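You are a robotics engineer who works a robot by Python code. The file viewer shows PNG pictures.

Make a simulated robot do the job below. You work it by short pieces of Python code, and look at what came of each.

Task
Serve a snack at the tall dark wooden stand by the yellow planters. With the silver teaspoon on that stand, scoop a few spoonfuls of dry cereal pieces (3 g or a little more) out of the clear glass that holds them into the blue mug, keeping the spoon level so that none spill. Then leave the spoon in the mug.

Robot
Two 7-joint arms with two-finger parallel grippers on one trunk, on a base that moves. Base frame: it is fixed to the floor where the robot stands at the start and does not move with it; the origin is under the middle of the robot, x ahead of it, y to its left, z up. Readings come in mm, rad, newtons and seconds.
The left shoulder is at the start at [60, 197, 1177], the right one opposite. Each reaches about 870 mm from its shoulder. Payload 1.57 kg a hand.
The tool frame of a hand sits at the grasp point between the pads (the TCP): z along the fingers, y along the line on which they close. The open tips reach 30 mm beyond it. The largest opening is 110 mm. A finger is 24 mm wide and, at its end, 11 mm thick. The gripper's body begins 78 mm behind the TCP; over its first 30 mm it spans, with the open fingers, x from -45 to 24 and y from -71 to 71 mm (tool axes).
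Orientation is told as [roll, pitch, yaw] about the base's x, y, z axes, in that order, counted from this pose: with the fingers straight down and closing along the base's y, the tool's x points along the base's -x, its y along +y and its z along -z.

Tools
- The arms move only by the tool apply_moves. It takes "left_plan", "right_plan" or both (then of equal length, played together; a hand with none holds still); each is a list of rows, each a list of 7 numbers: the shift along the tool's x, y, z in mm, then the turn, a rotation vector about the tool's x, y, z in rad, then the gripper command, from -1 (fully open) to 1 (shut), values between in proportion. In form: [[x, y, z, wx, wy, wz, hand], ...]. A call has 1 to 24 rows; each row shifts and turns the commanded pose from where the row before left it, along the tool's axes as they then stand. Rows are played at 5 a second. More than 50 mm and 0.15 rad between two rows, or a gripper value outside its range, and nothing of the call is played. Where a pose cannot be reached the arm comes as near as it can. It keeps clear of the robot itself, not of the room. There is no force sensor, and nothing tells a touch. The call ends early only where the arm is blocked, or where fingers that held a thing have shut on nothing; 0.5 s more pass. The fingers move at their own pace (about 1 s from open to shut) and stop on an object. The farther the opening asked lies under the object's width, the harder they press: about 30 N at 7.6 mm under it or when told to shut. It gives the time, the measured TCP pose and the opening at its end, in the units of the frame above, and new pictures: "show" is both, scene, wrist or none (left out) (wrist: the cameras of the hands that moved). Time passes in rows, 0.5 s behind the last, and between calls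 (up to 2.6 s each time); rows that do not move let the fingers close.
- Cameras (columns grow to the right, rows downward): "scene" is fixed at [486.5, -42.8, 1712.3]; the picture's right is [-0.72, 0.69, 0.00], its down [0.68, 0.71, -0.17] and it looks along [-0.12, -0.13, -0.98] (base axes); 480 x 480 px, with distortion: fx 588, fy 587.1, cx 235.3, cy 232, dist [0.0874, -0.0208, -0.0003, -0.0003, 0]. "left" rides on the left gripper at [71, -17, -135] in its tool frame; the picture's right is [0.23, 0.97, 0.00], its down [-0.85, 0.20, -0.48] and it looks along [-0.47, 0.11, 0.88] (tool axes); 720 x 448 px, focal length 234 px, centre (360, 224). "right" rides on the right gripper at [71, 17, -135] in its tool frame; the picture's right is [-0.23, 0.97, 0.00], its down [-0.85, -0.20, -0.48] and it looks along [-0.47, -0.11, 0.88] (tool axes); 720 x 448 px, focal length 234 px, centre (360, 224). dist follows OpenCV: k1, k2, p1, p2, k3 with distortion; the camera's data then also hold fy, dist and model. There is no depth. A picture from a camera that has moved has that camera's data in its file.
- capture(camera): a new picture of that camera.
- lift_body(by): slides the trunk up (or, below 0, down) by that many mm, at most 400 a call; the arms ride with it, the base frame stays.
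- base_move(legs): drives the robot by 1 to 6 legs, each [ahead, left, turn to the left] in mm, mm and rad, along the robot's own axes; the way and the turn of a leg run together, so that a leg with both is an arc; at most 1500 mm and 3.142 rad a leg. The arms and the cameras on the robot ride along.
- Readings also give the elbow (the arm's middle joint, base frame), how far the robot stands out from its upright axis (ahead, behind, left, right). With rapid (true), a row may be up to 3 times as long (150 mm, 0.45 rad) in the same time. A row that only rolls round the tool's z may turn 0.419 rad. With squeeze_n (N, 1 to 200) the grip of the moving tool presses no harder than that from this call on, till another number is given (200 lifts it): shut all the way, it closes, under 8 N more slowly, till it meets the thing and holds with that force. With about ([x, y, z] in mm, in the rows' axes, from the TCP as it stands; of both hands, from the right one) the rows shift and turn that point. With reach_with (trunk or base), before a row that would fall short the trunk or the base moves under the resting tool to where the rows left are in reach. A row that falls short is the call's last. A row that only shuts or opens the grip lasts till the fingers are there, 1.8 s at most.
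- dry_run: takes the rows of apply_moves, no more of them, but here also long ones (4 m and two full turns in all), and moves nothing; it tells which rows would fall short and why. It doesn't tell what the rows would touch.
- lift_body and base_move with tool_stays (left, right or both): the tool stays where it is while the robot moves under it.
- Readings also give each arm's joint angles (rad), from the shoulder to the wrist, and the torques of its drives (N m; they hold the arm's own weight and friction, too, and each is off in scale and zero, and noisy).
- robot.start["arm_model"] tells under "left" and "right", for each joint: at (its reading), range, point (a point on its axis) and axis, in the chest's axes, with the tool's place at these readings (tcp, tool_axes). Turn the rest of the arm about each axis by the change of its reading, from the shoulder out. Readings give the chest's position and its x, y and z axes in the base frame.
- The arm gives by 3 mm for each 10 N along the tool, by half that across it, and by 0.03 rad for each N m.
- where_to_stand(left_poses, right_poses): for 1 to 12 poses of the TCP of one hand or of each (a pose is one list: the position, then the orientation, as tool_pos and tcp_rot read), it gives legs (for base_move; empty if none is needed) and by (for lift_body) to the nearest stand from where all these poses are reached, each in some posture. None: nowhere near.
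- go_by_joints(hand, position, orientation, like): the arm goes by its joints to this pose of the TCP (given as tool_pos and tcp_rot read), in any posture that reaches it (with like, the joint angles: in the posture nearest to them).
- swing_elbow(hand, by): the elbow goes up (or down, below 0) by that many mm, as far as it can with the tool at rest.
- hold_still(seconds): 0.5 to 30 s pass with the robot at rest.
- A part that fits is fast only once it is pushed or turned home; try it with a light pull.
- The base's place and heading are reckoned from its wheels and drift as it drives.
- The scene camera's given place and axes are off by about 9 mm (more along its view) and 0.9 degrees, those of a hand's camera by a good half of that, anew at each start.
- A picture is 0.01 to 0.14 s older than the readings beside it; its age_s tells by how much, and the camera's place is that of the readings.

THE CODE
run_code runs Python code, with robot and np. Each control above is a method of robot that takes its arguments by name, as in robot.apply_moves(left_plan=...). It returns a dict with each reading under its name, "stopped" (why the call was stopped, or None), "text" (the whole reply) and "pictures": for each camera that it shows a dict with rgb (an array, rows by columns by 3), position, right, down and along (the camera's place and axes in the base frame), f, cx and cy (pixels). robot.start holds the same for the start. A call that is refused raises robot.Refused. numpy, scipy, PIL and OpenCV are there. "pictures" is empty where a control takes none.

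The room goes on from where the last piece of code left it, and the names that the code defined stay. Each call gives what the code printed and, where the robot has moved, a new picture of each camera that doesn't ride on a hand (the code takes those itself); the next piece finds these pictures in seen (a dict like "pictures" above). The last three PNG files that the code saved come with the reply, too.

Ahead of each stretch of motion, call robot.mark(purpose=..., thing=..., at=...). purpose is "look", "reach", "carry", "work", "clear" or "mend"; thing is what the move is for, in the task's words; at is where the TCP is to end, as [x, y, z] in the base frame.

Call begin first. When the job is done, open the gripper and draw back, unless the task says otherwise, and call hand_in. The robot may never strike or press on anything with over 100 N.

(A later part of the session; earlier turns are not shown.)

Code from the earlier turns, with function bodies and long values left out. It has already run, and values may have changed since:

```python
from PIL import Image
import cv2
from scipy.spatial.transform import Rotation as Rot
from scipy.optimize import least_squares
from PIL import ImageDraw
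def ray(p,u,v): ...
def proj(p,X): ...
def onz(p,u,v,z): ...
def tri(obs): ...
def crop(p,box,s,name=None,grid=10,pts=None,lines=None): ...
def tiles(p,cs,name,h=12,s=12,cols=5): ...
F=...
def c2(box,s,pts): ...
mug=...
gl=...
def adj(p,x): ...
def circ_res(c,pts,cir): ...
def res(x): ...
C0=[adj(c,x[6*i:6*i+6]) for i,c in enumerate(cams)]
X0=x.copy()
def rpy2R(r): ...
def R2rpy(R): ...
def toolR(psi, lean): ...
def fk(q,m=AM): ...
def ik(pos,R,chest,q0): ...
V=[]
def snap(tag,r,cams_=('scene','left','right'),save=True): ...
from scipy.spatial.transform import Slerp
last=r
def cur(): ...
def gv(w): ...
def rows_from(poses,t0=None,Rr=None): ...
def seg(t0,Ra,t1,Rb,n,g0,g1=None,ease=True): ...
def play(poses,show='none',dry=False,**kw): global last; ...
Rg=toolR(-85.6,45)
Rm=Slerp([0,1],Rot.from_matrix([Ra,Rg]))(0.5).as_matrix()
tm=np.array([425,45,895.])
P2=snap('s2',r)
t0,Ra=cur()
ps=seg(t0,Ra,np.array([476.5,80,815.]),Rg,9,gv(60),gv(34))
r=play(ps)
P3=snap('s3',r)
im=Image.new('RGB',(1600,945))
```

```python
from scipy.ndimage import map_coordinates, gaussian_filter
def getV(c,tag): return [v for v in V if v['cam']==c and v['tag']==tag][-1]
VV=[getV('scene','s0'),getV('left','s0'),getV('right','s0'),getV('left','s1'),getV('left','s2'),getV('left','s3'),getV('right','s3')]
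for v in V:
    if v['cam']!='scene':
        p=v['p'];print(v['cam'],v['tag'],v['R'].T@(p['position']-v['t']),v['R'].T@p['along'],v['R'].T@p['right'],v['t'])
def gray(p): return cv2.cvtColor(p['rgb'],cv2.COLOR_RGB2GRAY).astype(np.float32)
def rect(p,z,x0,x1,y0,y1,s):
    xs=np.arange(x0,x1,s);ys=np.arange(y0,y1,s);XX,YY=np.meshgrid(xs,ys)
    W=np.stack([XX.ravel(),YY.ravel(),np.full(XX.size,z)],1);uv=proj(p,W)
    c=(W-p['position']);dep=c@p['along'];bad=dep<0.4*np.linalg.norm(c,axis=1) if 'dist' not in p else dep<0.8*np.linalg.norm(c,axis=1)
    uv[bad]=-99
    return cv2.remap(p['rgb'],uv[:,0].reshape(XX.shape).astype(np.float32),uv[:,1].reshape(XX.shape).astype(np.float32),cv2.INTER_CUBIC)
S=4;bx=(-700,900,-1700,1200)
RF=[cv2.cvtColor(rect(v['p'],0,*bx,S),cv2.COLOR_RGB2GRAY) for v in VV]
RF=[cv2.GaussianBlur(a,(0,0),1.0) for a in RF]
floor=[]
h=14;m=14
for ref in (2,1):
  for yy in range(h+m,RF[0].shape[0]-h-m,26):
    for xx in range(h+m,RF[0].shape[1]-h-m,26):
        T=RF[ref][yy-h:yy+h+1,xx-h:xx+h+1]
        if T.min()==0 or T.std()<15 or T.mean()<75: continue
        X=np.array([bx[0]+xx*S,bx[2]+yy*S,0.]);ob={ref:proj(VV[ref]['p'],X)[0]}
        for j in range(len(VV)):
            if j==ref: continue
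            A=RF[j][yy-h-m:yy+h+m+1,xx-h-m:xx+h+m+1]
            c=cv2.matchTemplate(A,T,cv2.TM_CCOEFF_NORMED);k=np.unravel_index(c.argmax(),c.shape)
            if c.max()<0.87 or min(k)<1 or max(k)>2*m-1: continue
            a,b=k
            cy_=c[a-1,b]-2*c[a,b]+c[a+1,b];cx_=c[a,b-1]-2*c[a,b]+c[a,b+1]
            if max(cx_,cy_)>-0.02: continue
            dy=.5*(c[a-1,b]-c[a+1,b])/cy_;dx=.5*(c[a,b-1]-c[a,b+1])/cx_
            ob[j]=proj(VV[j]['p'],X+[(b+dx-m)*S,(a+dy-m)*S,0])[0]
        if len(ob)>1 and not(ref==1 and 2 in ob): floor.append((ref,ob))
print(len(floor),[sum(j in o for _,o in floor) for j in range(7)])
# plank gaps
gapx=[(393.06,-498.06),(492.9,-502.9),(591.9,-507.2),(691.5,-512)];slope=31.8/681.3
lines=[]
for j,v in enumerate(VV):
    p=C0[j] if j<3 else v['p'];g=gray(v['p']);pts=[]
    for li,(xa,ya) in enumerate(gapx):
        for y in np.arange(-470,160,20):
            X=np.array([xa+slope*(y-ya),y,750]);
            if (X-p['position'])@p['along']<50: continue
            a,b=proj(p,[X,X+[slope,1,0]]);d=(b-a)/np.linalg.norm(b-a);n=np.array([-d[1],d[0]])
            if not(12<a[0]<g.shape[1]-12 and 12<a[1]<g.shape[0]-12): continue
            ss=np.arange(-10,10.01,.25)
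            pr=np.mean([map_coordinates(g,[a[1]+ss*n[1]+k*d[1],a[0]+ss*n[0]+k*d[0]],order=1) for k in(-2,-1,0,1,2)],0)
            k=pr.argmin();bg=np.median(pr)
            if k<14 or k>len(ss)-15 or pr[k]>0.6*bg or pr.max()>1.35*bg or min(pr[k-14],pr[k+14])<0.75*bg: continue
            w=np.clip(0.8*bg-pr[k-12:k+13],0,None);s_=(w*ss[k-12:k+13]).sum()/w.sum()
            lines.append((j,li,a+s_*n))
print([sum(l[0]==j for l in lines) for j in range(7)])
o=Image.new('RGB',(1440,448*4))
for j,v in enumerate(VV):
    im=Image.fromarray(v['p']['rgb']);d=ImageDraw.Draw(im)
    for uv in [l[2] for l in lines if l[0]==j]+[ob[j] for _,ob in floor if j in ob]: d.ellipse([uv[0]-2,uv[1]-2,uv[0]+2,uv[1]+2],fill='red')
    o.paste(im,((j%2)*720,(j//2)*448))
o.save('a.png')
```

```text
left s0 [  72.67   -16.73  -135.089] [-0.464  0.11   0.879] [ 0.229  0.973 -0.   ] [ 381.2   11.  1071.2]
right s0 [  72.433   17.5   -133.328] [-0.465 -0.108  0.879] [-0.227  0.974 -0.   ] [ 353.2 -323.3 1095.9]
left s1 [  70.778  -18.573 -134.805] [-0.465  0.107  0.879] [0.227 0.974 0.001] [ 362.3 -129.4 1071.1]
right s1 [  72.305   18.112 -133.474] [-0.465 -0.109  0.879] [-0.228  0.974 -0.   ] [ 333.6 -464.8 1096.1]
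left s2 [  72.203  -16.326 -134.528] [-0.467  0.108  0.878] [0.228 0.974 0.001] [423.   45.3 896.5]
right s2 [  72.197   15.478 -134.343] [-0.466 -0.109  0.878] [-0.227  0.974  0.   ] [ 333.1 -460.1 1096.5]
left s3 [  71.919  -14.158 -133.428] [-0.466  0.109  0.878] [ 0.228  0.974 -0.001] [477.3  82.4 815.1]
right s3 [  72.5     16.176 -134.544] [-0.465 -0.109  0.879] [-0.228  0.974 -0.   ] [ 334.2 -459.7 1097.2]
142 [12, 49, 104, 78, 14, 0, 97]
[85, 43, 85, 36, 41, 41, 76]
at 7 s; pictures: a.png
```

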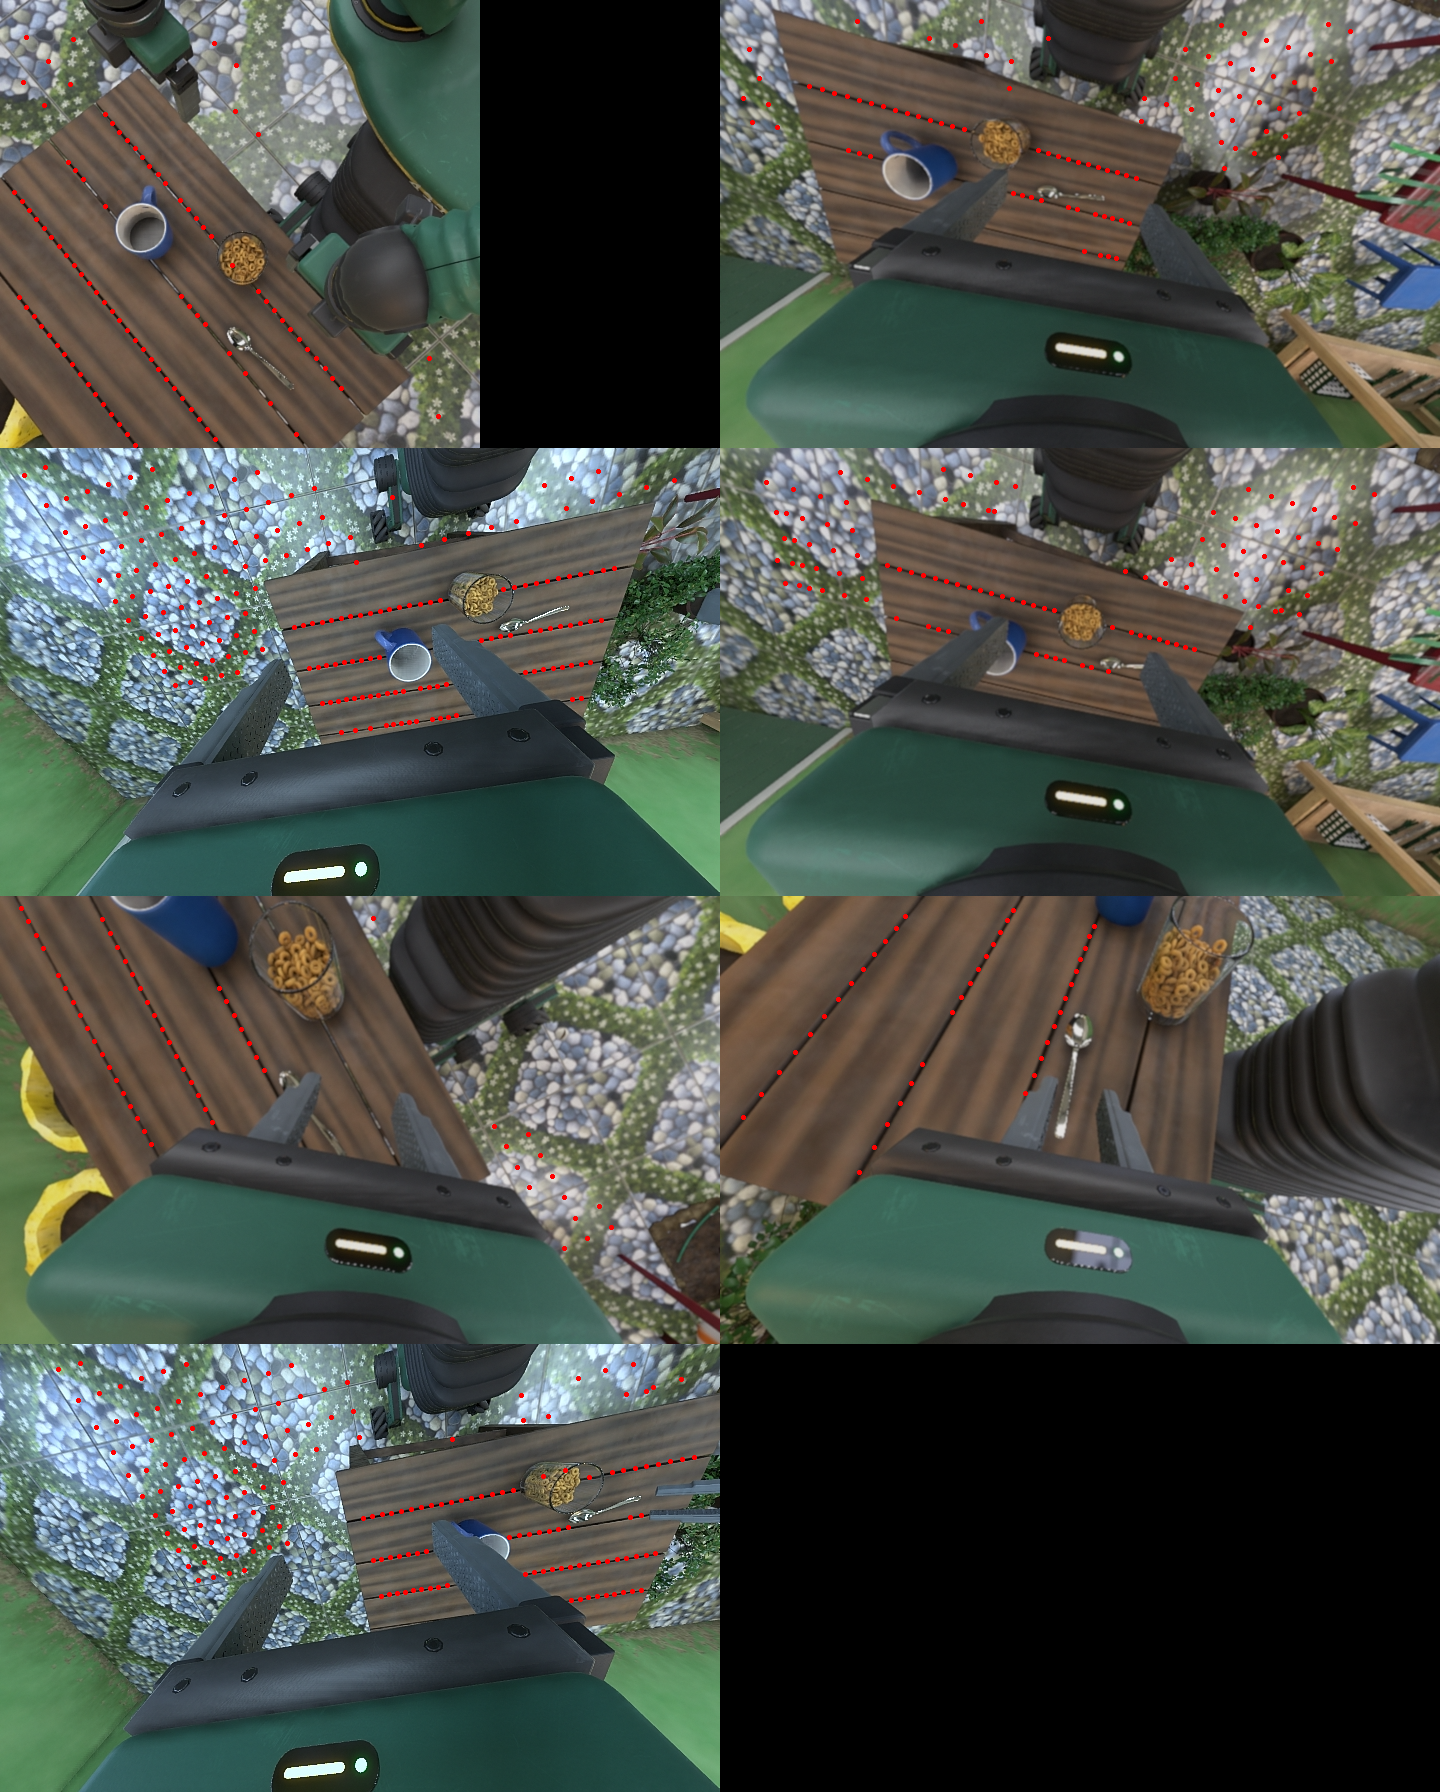

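```python
def mount(c):
    s=1 if c=='left' else -1
    al=np.array([-0.4655,s*0.109,0.8783]);al/=np.linalg.norm(al);ri=np.array([s*0.228,0.9737,0]);ri-=al*(ri@al);ri/=np.linalg.norm(ri)
    return np.array([71.4,-s*16.7,-134.6]),np.stack([ri,np.cross(al,ri),al],1)
def orth(p):
    U,_,Vt=np.linalg.svd(np.stack([p['right'],p['down'],p['along']],1));return U@Vt
def tool_from_cam(p,c):
    m,Rm_=mount(c);R=orth(p)@Rm_.T;return p['position']-R@m,R
def mkcam(p,pos,Rc):
    q={k:p[k] for k in p};q['position']=pos;q['right'],q['down'],q['along']=Rc.T;return q
def handcam(p,c,he,t,R):
    m,Rm_=mount(c);return mkcam(p,t+R@(m+he[:3]),R@Rot.from_rotvec(he[3:]).as_matrix()@Rm_)
def rays(p,uv):
    uv=np.atleast_2d(np.array(uv,float))
    if 'dist' in p:
        K=np.array([[p['f'],0,p['cx']],[0,p['fy'],p['cy']],[0,0,1]]);xy=cv2.undistortPoints(uv[:,None,:],K,np.array(p['dist']))[:,0]
    else: xy=(uv-[p['cx'],p['cy']])/p['f']
    return p['along']+xy[:,:1]*p['right']+xy[:,1:]*p['down']
def onzs(p,uv,z):
    d=rays(p,uv);return p['position']+d*((z-p['position'][2])/d[:,2])[:,None]
def circres(c,uv,cir):
    X=onzs(c,uv,cir[2]);e=X[:,:2]-cir[:2];n=np.linalg.norm(e,axis=1);e/=n[:,None]
    Y=np.c_[cir[:2]+e*cir[3],np.full(len(e),cir[2])];a=proj(c,Y);b=proj(c,Y+np.c_[-e[:,1],e[:,0],0*n]*.5);d=b-a;d/=np.linalg.norm(d,axis=1)[:,None]
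    w=np.array(uv)-a;return w[:,0]*d[:,1]-w[:,1]*d[:,0]
glo={0:gl[0],1:gl[1],2:gl[2],
 4:c2((247-130,0),7,[(1230,46),(1045,120),(938,330),(985,530),(1160,665),(1300,655),(1440,560),(1508,380),(1440,150)]),
 5:c2((410,0),7,[(335,25),(298,120),(350,245),(430,330),(540,393),(680,428),(815,392),(860,280),(838,190),(700,37)]),
 6:c2((510,105),8,[(322,400),(365,275),(450,178),(548,122),(680,125),(743,240),(700,365),(600,467),(490,515),(375,497)])}
mugo={0:mug[0],1:mug[1],2:mug[2]}
Go={'tip':{0:(229.3,328.3),1:(316.6,189.7),2:(498.7,180.3),4:(281.8,175.8),5:(360,117.3),6:(568.5,175.7)},
    'end':{0:(292.4,387.6),1:(384.2,197.7),2:(569,159),5:(338.7,241.8),6:(640.3,153.3)},
    'neck':{0:(249,347.3),2:(524,173.8),5:(355.7,151),6:(594.5,169.3)}}
Fo={k:{j:uv for j,uv in enumerate(v) if uv} for k,v in F.items()}
# fingertip corners of the left hand (tool frame) seen in views
ft=[(1,1,(12,-55,30),(287,170)),(1,1,(-12,-55,30),(286,199)),(1,1,(12,55,30),(430,202.5)),(1,1,(-12,55,30),(418.7,227.5)),
    (5,5,(12,-17.15,30),(338,182.3)),(5,5,(12,17.15,30),(382.7,192.2)),(5,5,(-12,17.15,30),(374.7,218.5)),
    (0,5,(12,-17.15,30),(274.3,381.3)),(0,5,(12,17.15,30),(290,363.7)),
    (6,5,(12,-17.15,30),(None)),(6,5,(-12,-17.15,30),(649.8,165.8)),(6,5,(-12,17.15,30),(None))]
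ft=[f for f in ft if f[3]]
rt=[((12,55,30),(431.2,178.3)),((-12,55,30),(433,207.5)),((12,-55,30),(281.5,210)),((-12,-55,30),(292.5,236.5))]
T0=[None]+[tool_from_cam(v['p'],v['cam']) for v in VV[1:]]
for v,t in zip(VV[1:],T0[1:]): print(v['t']-t[0])
Ls=[(np.array([l[1] for l in lines if l[0]==j]),np.array([l[2] for l in lines if l[0]==j])) for j in range(7)]
FP={}
for ref,ob in floor:
    for j in ob:
        if j!=ref: FP.setdefault((ref,j),[]).append((*ob[ref],*ob[j]))
FP={k:np.array(v) for k,v in FP.items()}
def unpack(x):
    d={};k=0
    for n,m_ in (('sc',6),('left',6),('right',6),('pose',36),('z',1),('zf',1),('gap',5),('F',14),('G',9),('mug',4),('gl',4)):
        d[n]=x[k:k+m_];k+=m_
    cs=[mkcam(VV[0]['p'],VV[0]['p']['position']+d['sc'][:3],Rot.from_rotvec(d['sc'][3:]).as_matrix()@orth(VV[0]['p']))];T=[None]
    for j in range(1,7):
        e=d['pose'][6*j-6:6*j];t=T0[j][0]+e[:3];R=Rot.from_rotvec(e[3:]).as_matrix()@T0[j][1];T.append((t,R))
        cs.append(handcam(VV[j]['p'],VV[j]['cam'],d[VV[j]['cam']],t,R))
    return d,cs,T
def res2(x,parts=False):
    d,cs,T=unpack(x);o={}
    o['prior']=np.r_[d['sc']/[6,6,9,.01,.01,.01],d['left']/[3,3,3,.006,.006,.006],d['right']/[3,3,3,.006,.006,.006]]
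    o['pose']=np.concatenate([d['pose'][6*j-6:6*j]/([3,3,1,.003,.003,.005] if j in(1,2,3) else [1,1,1,.003,.003,.003]) for j in range(1,7)])
    rob=lambda r:np.sign(r)*np.sqrt(4*np.log1p(r*r/4))
    o['floor']=rob(np.concatenate([(proj(cs[j],onzs(cs[i],a[:,:2],d['zf'][0]))-a[:,2:]).ravel() for (i,j),a in FP.items()])/0.5)
    o['zf']=d['zf']/2
    L=[]
    for c,(li,uv) in zip(cs,Ls):
        X=onzs(c,uv,d['z'][0]-1);X[:,0]=d['gap'][li]+d['gap'][4]*X[:,1];a=proj(c,X);b=proj(c,X+[d['gap'][4],1,0]);e=b-a;e/=np.linalg.norm(e,axis=1)[:,None];w=uv-a
        L.append(w[:,0]*e[:,1]-w[:,1]*e[:,0])
    o['lines']=rob(np.concatenate(L)/0.9)
    o['F']=rob(np.concatenate([proj(cs[j],[*d['F'][2*i:2*i+2],d['z'][0]])[0]-uv for i,n in enumerate(Fo) for j,uv in Fo[n].items()])/0.7)
    o['G']=np.concatenate([proj(cs[j],d['G'][3*i:3*i+3])[0]-uv for i,n in enumerate(Go) for j,uv in Go[n].items()])/0.7
    o['mug']=np.concatenate([circres(cs[j],uv,d['mug']) for j,uv in mugo.items()])/0.5
    o['gl']=np.concatenate([circres(cs[j],uv,d['gl']) for j,uv in glo.items()])/0.5
    o['ft']=np.concatenate([proj(cs[j],T[k][0]+T[k][1]@np.array(pt))[0]-uv for j,k,pt,uv in ft])/0.7
    o['rt']=np.concatenate([proj(cs[2],T[2][0]+T[2][1]@np.array(pt))[0]-uv for pt,uv in rt])/0.7
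    return o if parts else np.concatenate(list(o.values()))
x0=np.r_[np.zeros(54),750,0,416,516,616,716,slope,X0[19:33],X0[33:39],484,-18,760,X0[39:47]]
s2=least_squares(res2,x0,x_scale='jac',max_nfev=60)
D,CS,TT=unpack(s2.x)
for k,v in D.items(): print(k,v.reshape(-1,6) if k=='pose' else v)
for k,v in res2(s2.x,True).items(): print(k,len(v),np.sqrt((v**2).mean()).round(2), v.round(1) if k in('ft','rt','G') else '')
sd=np.sqrt(np.diag(np.linalg.inv(s2.jac.T@s2.jac)));print(sd[54],sd[6:12]);print(TT[5][0])
```

```text
[ 1.468 -0.063 -0.398]
[ 1.076 -0.906  1.306]
[-0.48   2.119 -0.094]
[ 0.605  0.211 -0.2  ]
[2.502 1.322 0.472]
[1.175 0.472 0.099]
sc [-2.041 10.249 11.06  -0.005 -0.01   0.014]
left [-1.854  4.453 -5.583  0.012  0.005  0.   ]
right [-0.926  0.775  6.206 -0.005  0.004 -0.007]
pose [[ 0.969  0.225  0.772 -0.002 -0.001 -0.001]
 [ 2.114  0.749  0.601  0.     0.    -0.   ]
 [-2.363  1.639  0.538 -0.     0.002  0.   ]
 [ 0.015 -0.734 -0.724 -0.     0.001  0.001]
 [ 0.529 -0.663 -0.267 -0.002 -0.001  0.   ]
 [-0.567  0.822 -1.101  0.001  0.001  0.002]]
z [742.692]
zf [0.177]
gap [419.928 521.554 623.592 724.798   0.042]
F [ 300.418 -496.495  399.272 -499.484  500.872 -503.905  601.66  -507.658  329.319  196.361  428.1    192.901  529.807  186.696]
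G [494.816 -54.026 753.213 481.696  84.372 746.882 490.02   -8.402 757.902]
mug [ 486.945 -256.004  839.206   37.191]
gl [ 404.05  -117.883  834.507   38.419]
prior 18 1.18 
pose 36 0.51 
floor 424 0.52 
zf 1 0.09 
lines 407 0.38 
F 40 0.55 
G 30 0.79 [-1.8  1.   0.6  1.1  0.5  0.5  0.3  0.4  2.1  0.3 -0.9 -0.   0.7  0.3 -1.6  0.5 -0.3 -0.3  0.   0.2  0.2 -0.1  0.6  1.  -0.5  0.7  0.5 -0.2 -0.3
 -0.3]
mug 24 0.49 
gl 53 0.76 
ft 20 0.77 [ 1.4  0.1 -0.9  0.9 -1.1 -0.4 -0.1  1.1  0.8 -1.  -0.2 -0.9 -0.3  0.4  0.9 -0.7 -0.   0.   1.2 -0.4]
rt 8 0.71 [-1.  -0.9  0.2  1.3 -0.1 -0.3  0.6  0.3]
1.0102652935138312 [0.462 0.401 0.587 0.002 0.002 0.002]
[475.327  80.415 814.361]
at 7 s; pictures: none, as the robot has not moved
```

```python
ZT=D['z'][0];tip,end,neck=D['G'].reshape(3,3);GL=D['gl'].copy();MUG=D['mug'].copy()
hdir=np.r_[(tip-end)[:2],0];hdir/=np.linalg.norm(hdir);side=np.cross([0,0,1],hdir);print(np.degrees(np.arctan2(hdir[1],hdir[0])),(neck-end)@side)
def rect3(p,o,a,b,ra,rb,s):
    A,B=np.meshgrid(np.arange(*ra,s),np.arange(*rb,s));W=o+A.reshape(-1,1)*a+B.reshape(-1,1)*b;uv=proj(p,W)
    return cv2.remap(p['rgb'],uv[:,0].reshape(A.shape).astype(np.float32),uv[:,1].reshape(A.shape).astype(np.float32),cv2.INTER_CUBIC)
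ims=[]
for j in (0,1,2,4,5,6):
    o=np.r_[end[:2],ZT+10]
    a=rect3(CS[j],o,hdir,side,(-10,150),(-18,18),1/7).copy();a[126,::6]=[255,0,0]
    for s_ in range(0,150,10): a[:8,(s_+10)*7]=[255,255,0]
    v=o+60*hdir-CS[j]['position'];print(j,'side/dz',(v@side)/-v[2],'along/dz',(v@hdir)/-v[2])
    ims.append(a)
Image.fromarray(np.vstack(ims)).save('a.png')
def ring(c,z,r,n=60): 
    a=np.linspace(0,2*np.pi,n);return np.c_[c[0]+r*np.cos(a),c[1]+r*np.sin(a),np.full(n,z)]
W=np.vstack([ring(GL,GL[2],GL[3]),ring(GL,ZT,34),ring(GL,ZT+50,35.5)])
im=Image.new('RGB',(1600,945))
im.paste(crop(CS[5],(410,0,540,135),7,pts=proj(CS[5],W)),(0,0));im.paste(crop(CS[4],(247,0,347,135),7,pts=proj(CS[4],W)),(910,0));im.save('b.png')
crop(CS[6],(510,105,620,180),10,'c.png',pts=proj(CS[6],W))
for n,ob in {'a':[(0,227,244.3),(4,284,41.5),(5,476,35.5),(1,260.5,137.5)],'b':[(0,245,239),(4,310,37.5),(5,499.3,49.7),(1,270.3,124.3)],'c':[(0,260,261.3),(4,315,70),(1,294.3,143),(2,491.7,133),(6,574.8,127)],'d':[(0,251,256.7),(1,287,136),(2,483.7,139.5),(6,567.3,133)],'e':[(0,227.6,271.3),(2,483.7,157.3),(6,565,151.5)],'f':[(0,251.3,266.7),(2,489.5,143.5),(4,306,74.5)]}.items():
    X,e=tri([(CS[j],u,v) for j,u,v in ob]);print(n,X,e,np.linalg.norm(X[:2]-GL[:2]))
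```

```text
-84.5845723701839 -0.46874890251581663
0 side/dz 0.008533579382596964 along/dz -0.05837404453739957
1 side/dz 0.38601196815179517 along/dz -0.019211140349485543
2 side/dz 0.4958047835328136 along/dz -0.6544468726847114
4 side/dz 0.26823126004048903 along/dz 0.09926173416076813
5 side/dz -0.030479610067546646 along/dz 0.511486829328621
6 side/dz 0.5679848876397381 along/dz -0.9388858254392858
a [ 404.618 -151.44   805.599] [1.5, 0.3, 0.7, 1.0] 33.5624677235896
b [ 379.659 -136.874  808.884] [0.2, 0.7, 0.2, 0.6] 30.913335715042404
c [388.66  -99.407 809.229] [4.6, 7.8, 10.9, 6.4, 6.9] 24.045497790002216
d [ 391.356 -110.314  803.731] [0.3, 0.6, 0.3, 0.5] 14.779587404678688
e [ 425.553 -113.478  806.643] [10.1, 5.2, 4.9] 21.948573884805768
f [ 401.059 -102.541  812.344] [4.8, 3.6, 3.9] 15.630370679958357
at 7 s; pictures: a.png, b.png, c.png
```

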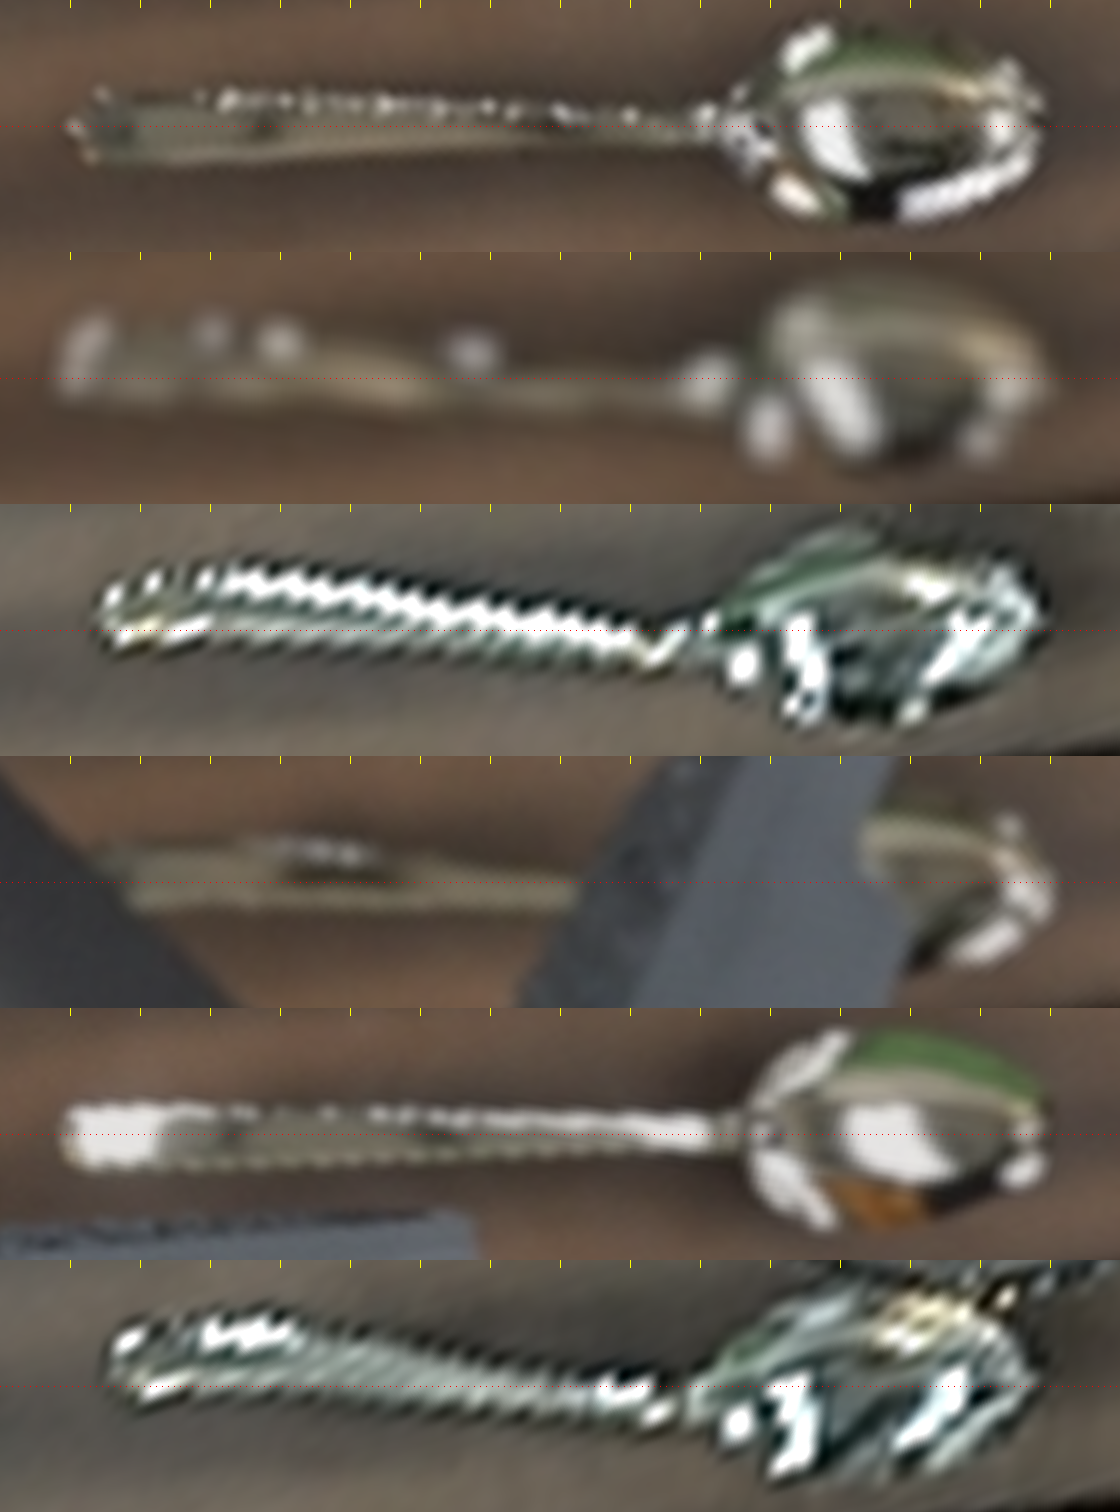

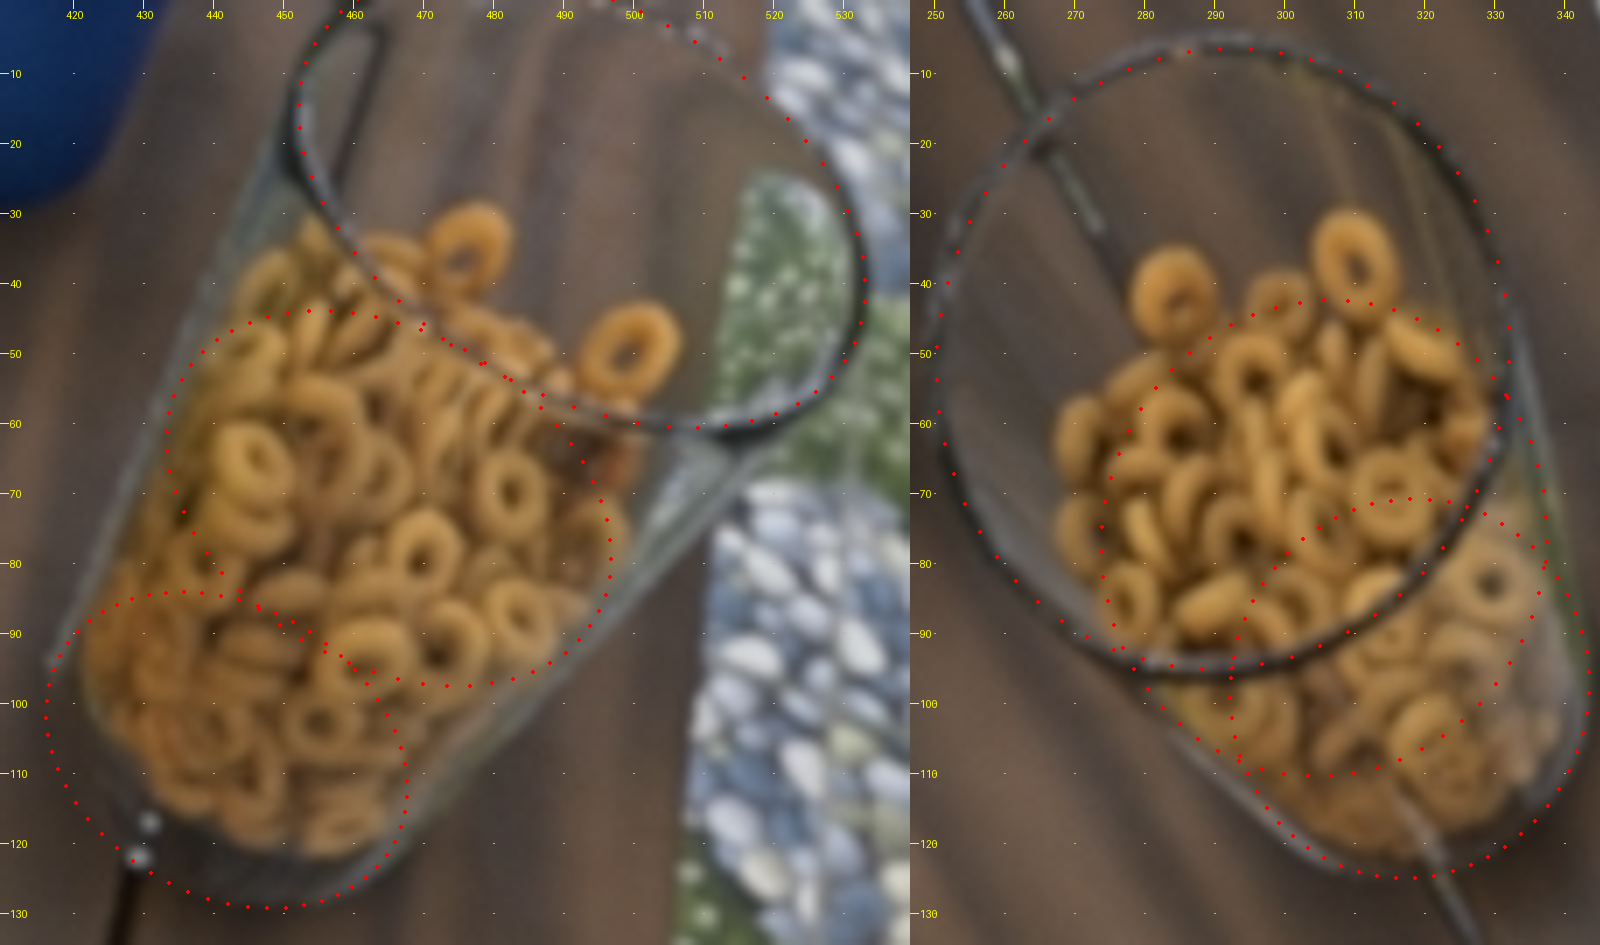

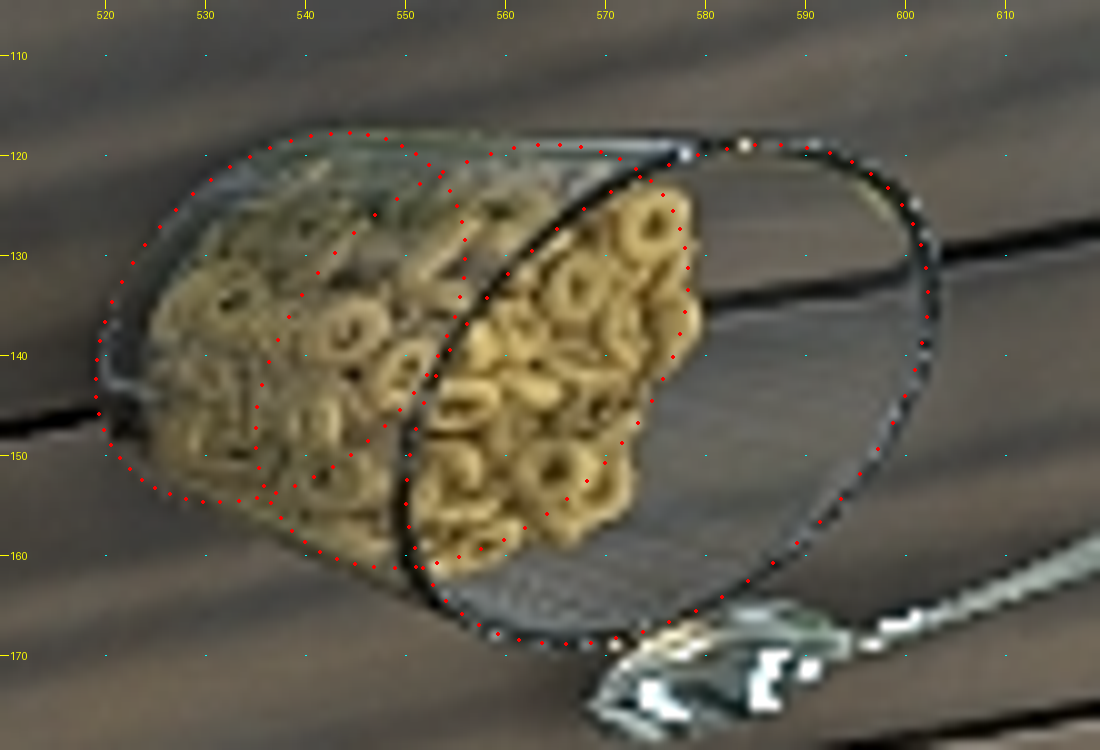

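```python
PSI=-84.6;ALPHA=38
cmd=[TT[5][0].copy(),TT[5][1].copy()]
def cur(): return cmd[0].copy(),cmd[1].copy()
def meas(): return np.array(last['left_tool_pos'],float),rpy2R(last['left_tcp_rot'])
def play(poses,show='none',dry=False,**kw):
    global last
    rows=rows_from(poses);a=np.array(rows)
    print(len(rows),'rows; max step',np.linalg.norm(a[:,:3],axis=1).max().round(1),np.linalg.norm(a[:,3:6],axis=1).max().round(3))
    if dry:
        print(robot.dry_run(left_plan=rows)['text']);return
    last=robot.apply_moves(left_plan=rows,show=show,**kw)
    t,R=meas();cmd[0],cmd[1]=np.array(poses[-1][0]),poses[-1][1]
    print('stopped',last['stopped'],'t',last['t'],'pos',t,'err',t-poses[-1][0],Rot.from_matrix(R@poses[-1][1].T).as_rotvec(),'open',last['left_opening'],'q',last['left_joint angles'],'tau',last['left_joint torques'],'chest',last['chest position'])
    if last['stopped']: cmd[0],cmd[1]=t,R
    return last
Rg=toolR(PSI,ALPHA)
corner=np.r_[end[:2],ZT+0.3]+33*hdir
tg=corner-Rg@np.array([-12,0,30.]);print(tg,last['left_joint torques'])
t0,Ra=cur()
ps=seg(t0,Ra,tg,Rg,6,gv(34),gv(22))
robot.mark(purpose='reach',thing='silver teaspoon',at=[float(v) for v in tg])
r=play(ps)
P4=snap('s4',r,save=False)
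def lcam(p,t=None,R=None):
    if t is None: t,R=cur()
    return handcam(p,'left',D['left'],t,R)
def scam(p): return dict(CS[0],rgb=p['rgb'])
def rcam(p): return dict(CS[6],rgb=p['rgb'])
FT=lambda w:[cmd[0]+cmd[1]@np.array([sx*12,sy*w/2,30]) for sx in(1,-1) for sy in(1,-1)]
W=np.array([tip,neck,end]+FT(r['left_opening']))
im=Image.new('RGB',(1500,1280))
im.paste(crop(P4['left'],(310,90,410,250),8,pts=proj(lcam(P4['left']),W)),(0,0));im.paste(crop(P4['scene'],(245,335,315,405),10,pts=proj(CS[0],W)),(800,0));im.paste(crop(P4['right'],(590,130,660,185),10,pts=proj(CS[6],W)),(800,700));im.save('a.png')
crop(P4['left'],(0,0,720,300),2,'b.png',grid=0,pts=proj(lcam(P4['left']),np.vstack([ring(GL,GL[2],GL[3]),[[D['gap'][i]+D['gap'][4]*y,y,ZT] for i in range(4) for y in range(-200,150,15)]])))
```

```text
[483.962  60.493 774.02 ] [-0.71, -12.82, 1.24, -3.5, 0.29, 0.8, -0.06]
6 rows; max step 9.3 0.026
stopped None t 8.7 pos [484.4  61.5 776.1] err [0.438 1.007 2.08 ] [0.001 0.002 0.002] open 22.9 q [0.339, 1.244, -0.002, 1.511, 0.942, 0.829, 0.52] tau [-1.64, -10.83, 0.9, -2.45, 0.07, -0.14, 0.02] chest [-18.6, -137.0, 1176.2]
at 9 s; pictures: scene, a.png, b.png
```

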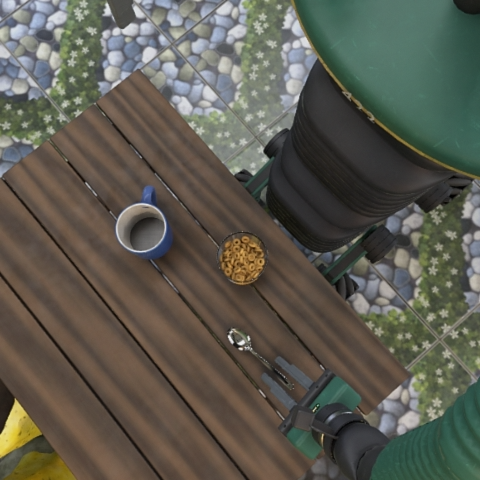

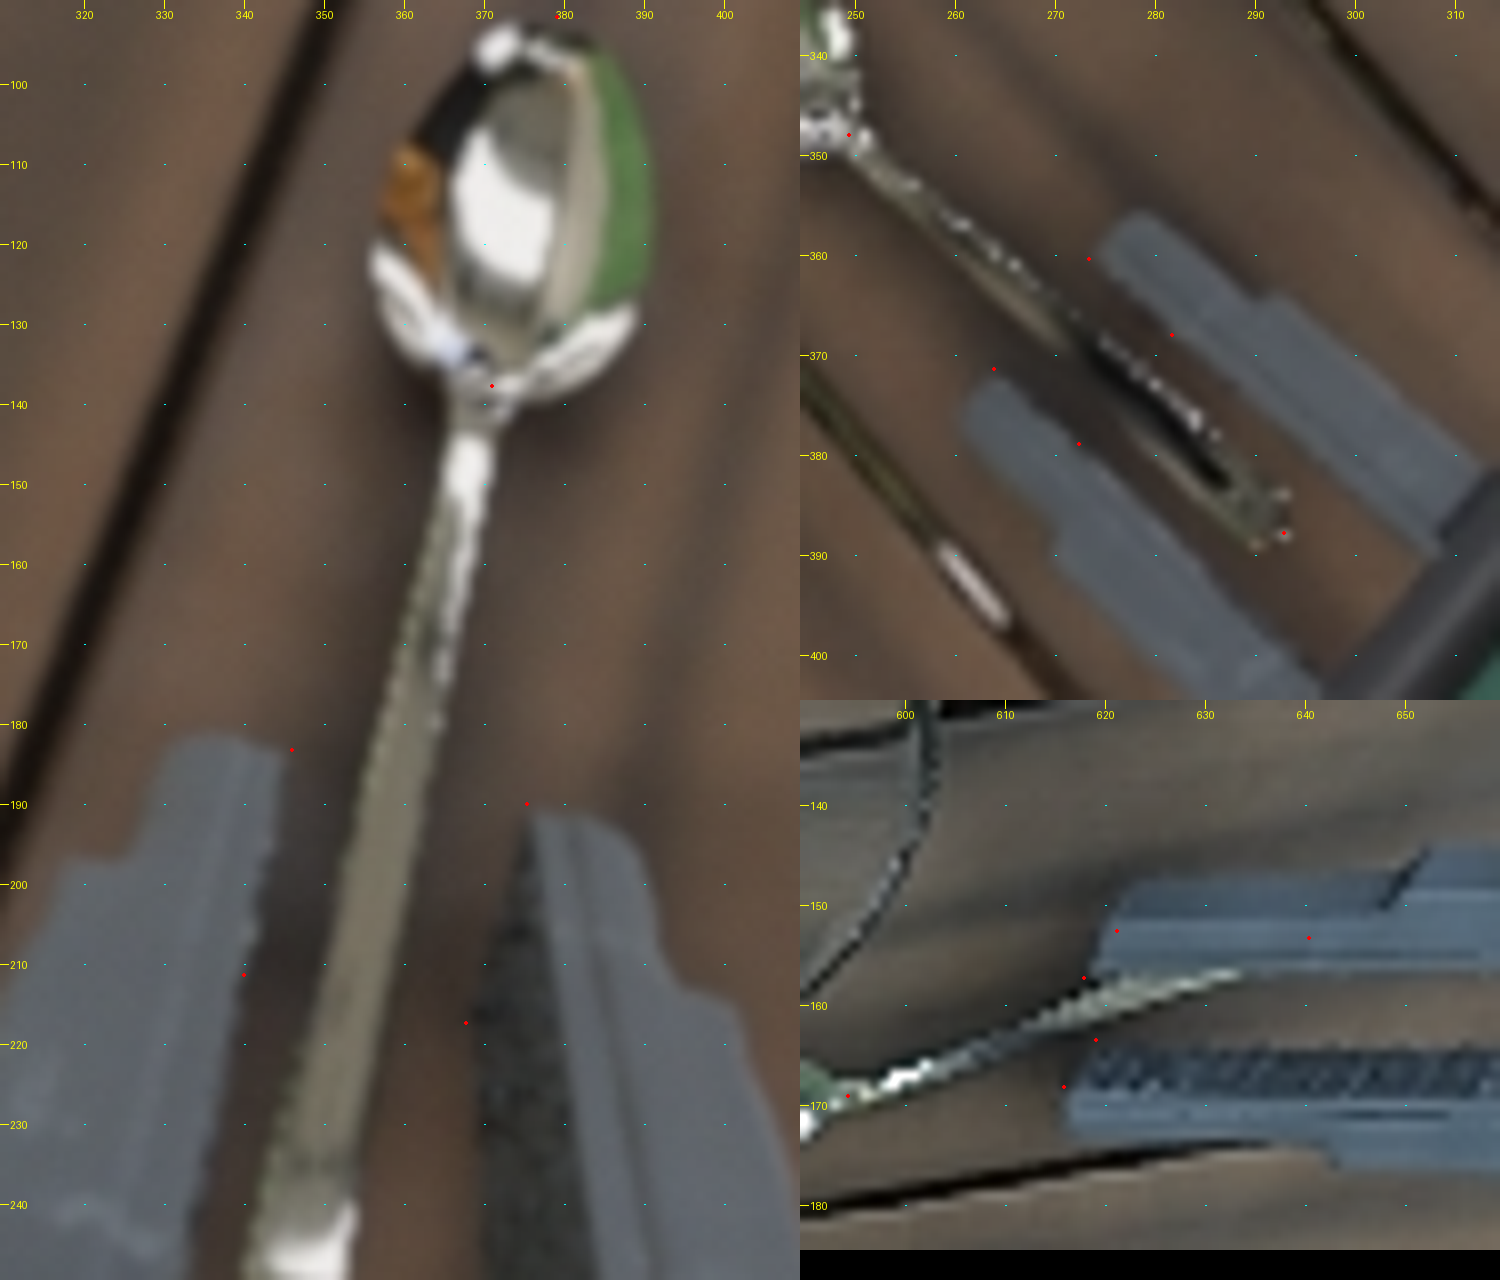

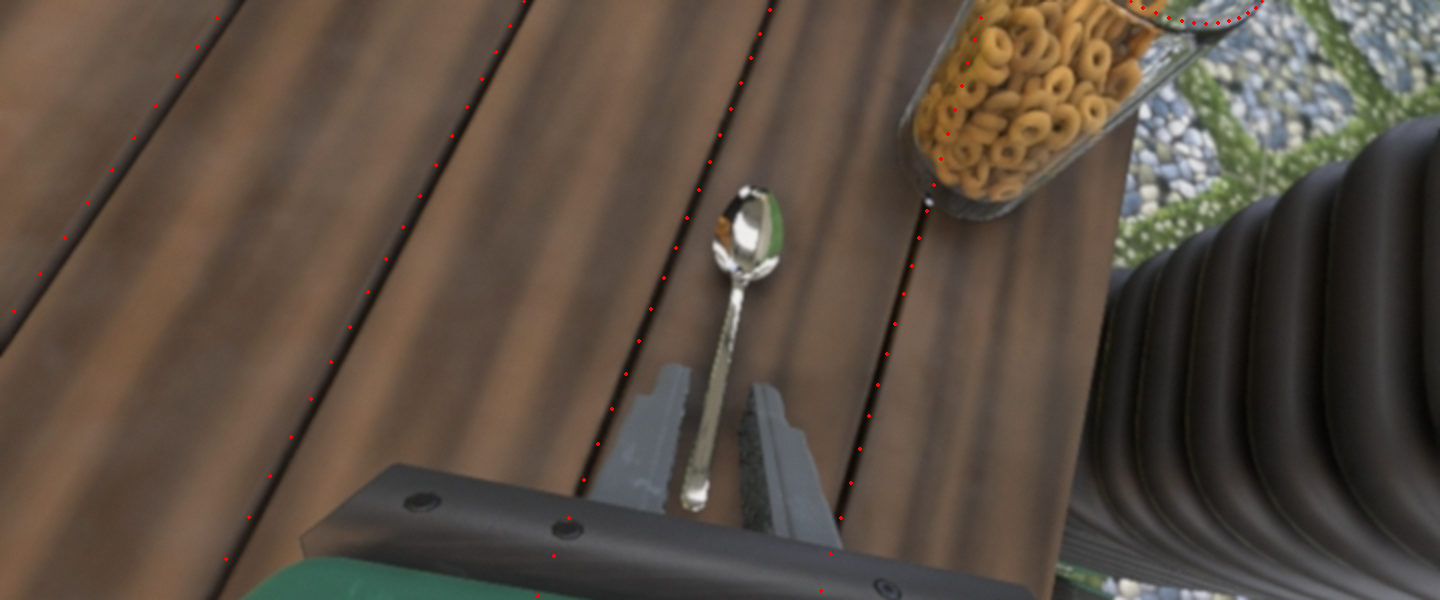

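```python
t0,Ra=cur()
ps=[(t0+[0,0,0.8],Ra,gv(14)),(t0+[0,0,0.8],Ra,1.0)]
r=play(ps)
P5=snap('s5',r,save=False)
im=Image.new('RGB',(1500,1280))
im.paste(crop(P5['left'],(310,85,410,265),7),(0,0));im.paste(crop(P4['left'],(310,85,410,265),7),(750,0));im.save('a.png')
print(tool_from_cam(P4['left'],'left')[0],tool_from_cam(P5['left'],'left')[0])
```

```text
2 rows; max step 0.8 0.0
stopped None t 9.7 pos [485.1  61.  777. ] err [1.138 0.507 2.18 ] [ 0.001  0.002 -0.   ] open 7.0 q [0.339, 1.243, -0.002, 1.513, 0.942, 0.827, 0.518] tau [-0.97, -11.49, 0.92, -2.07, 0.07, 0.36, 0.02] chest [-17.6, -136.2, 1176.4]
[483.991  62.525 776.877] [484.926  60.831 775.99 ]
at 10 s; pictures: scene, a.png
```

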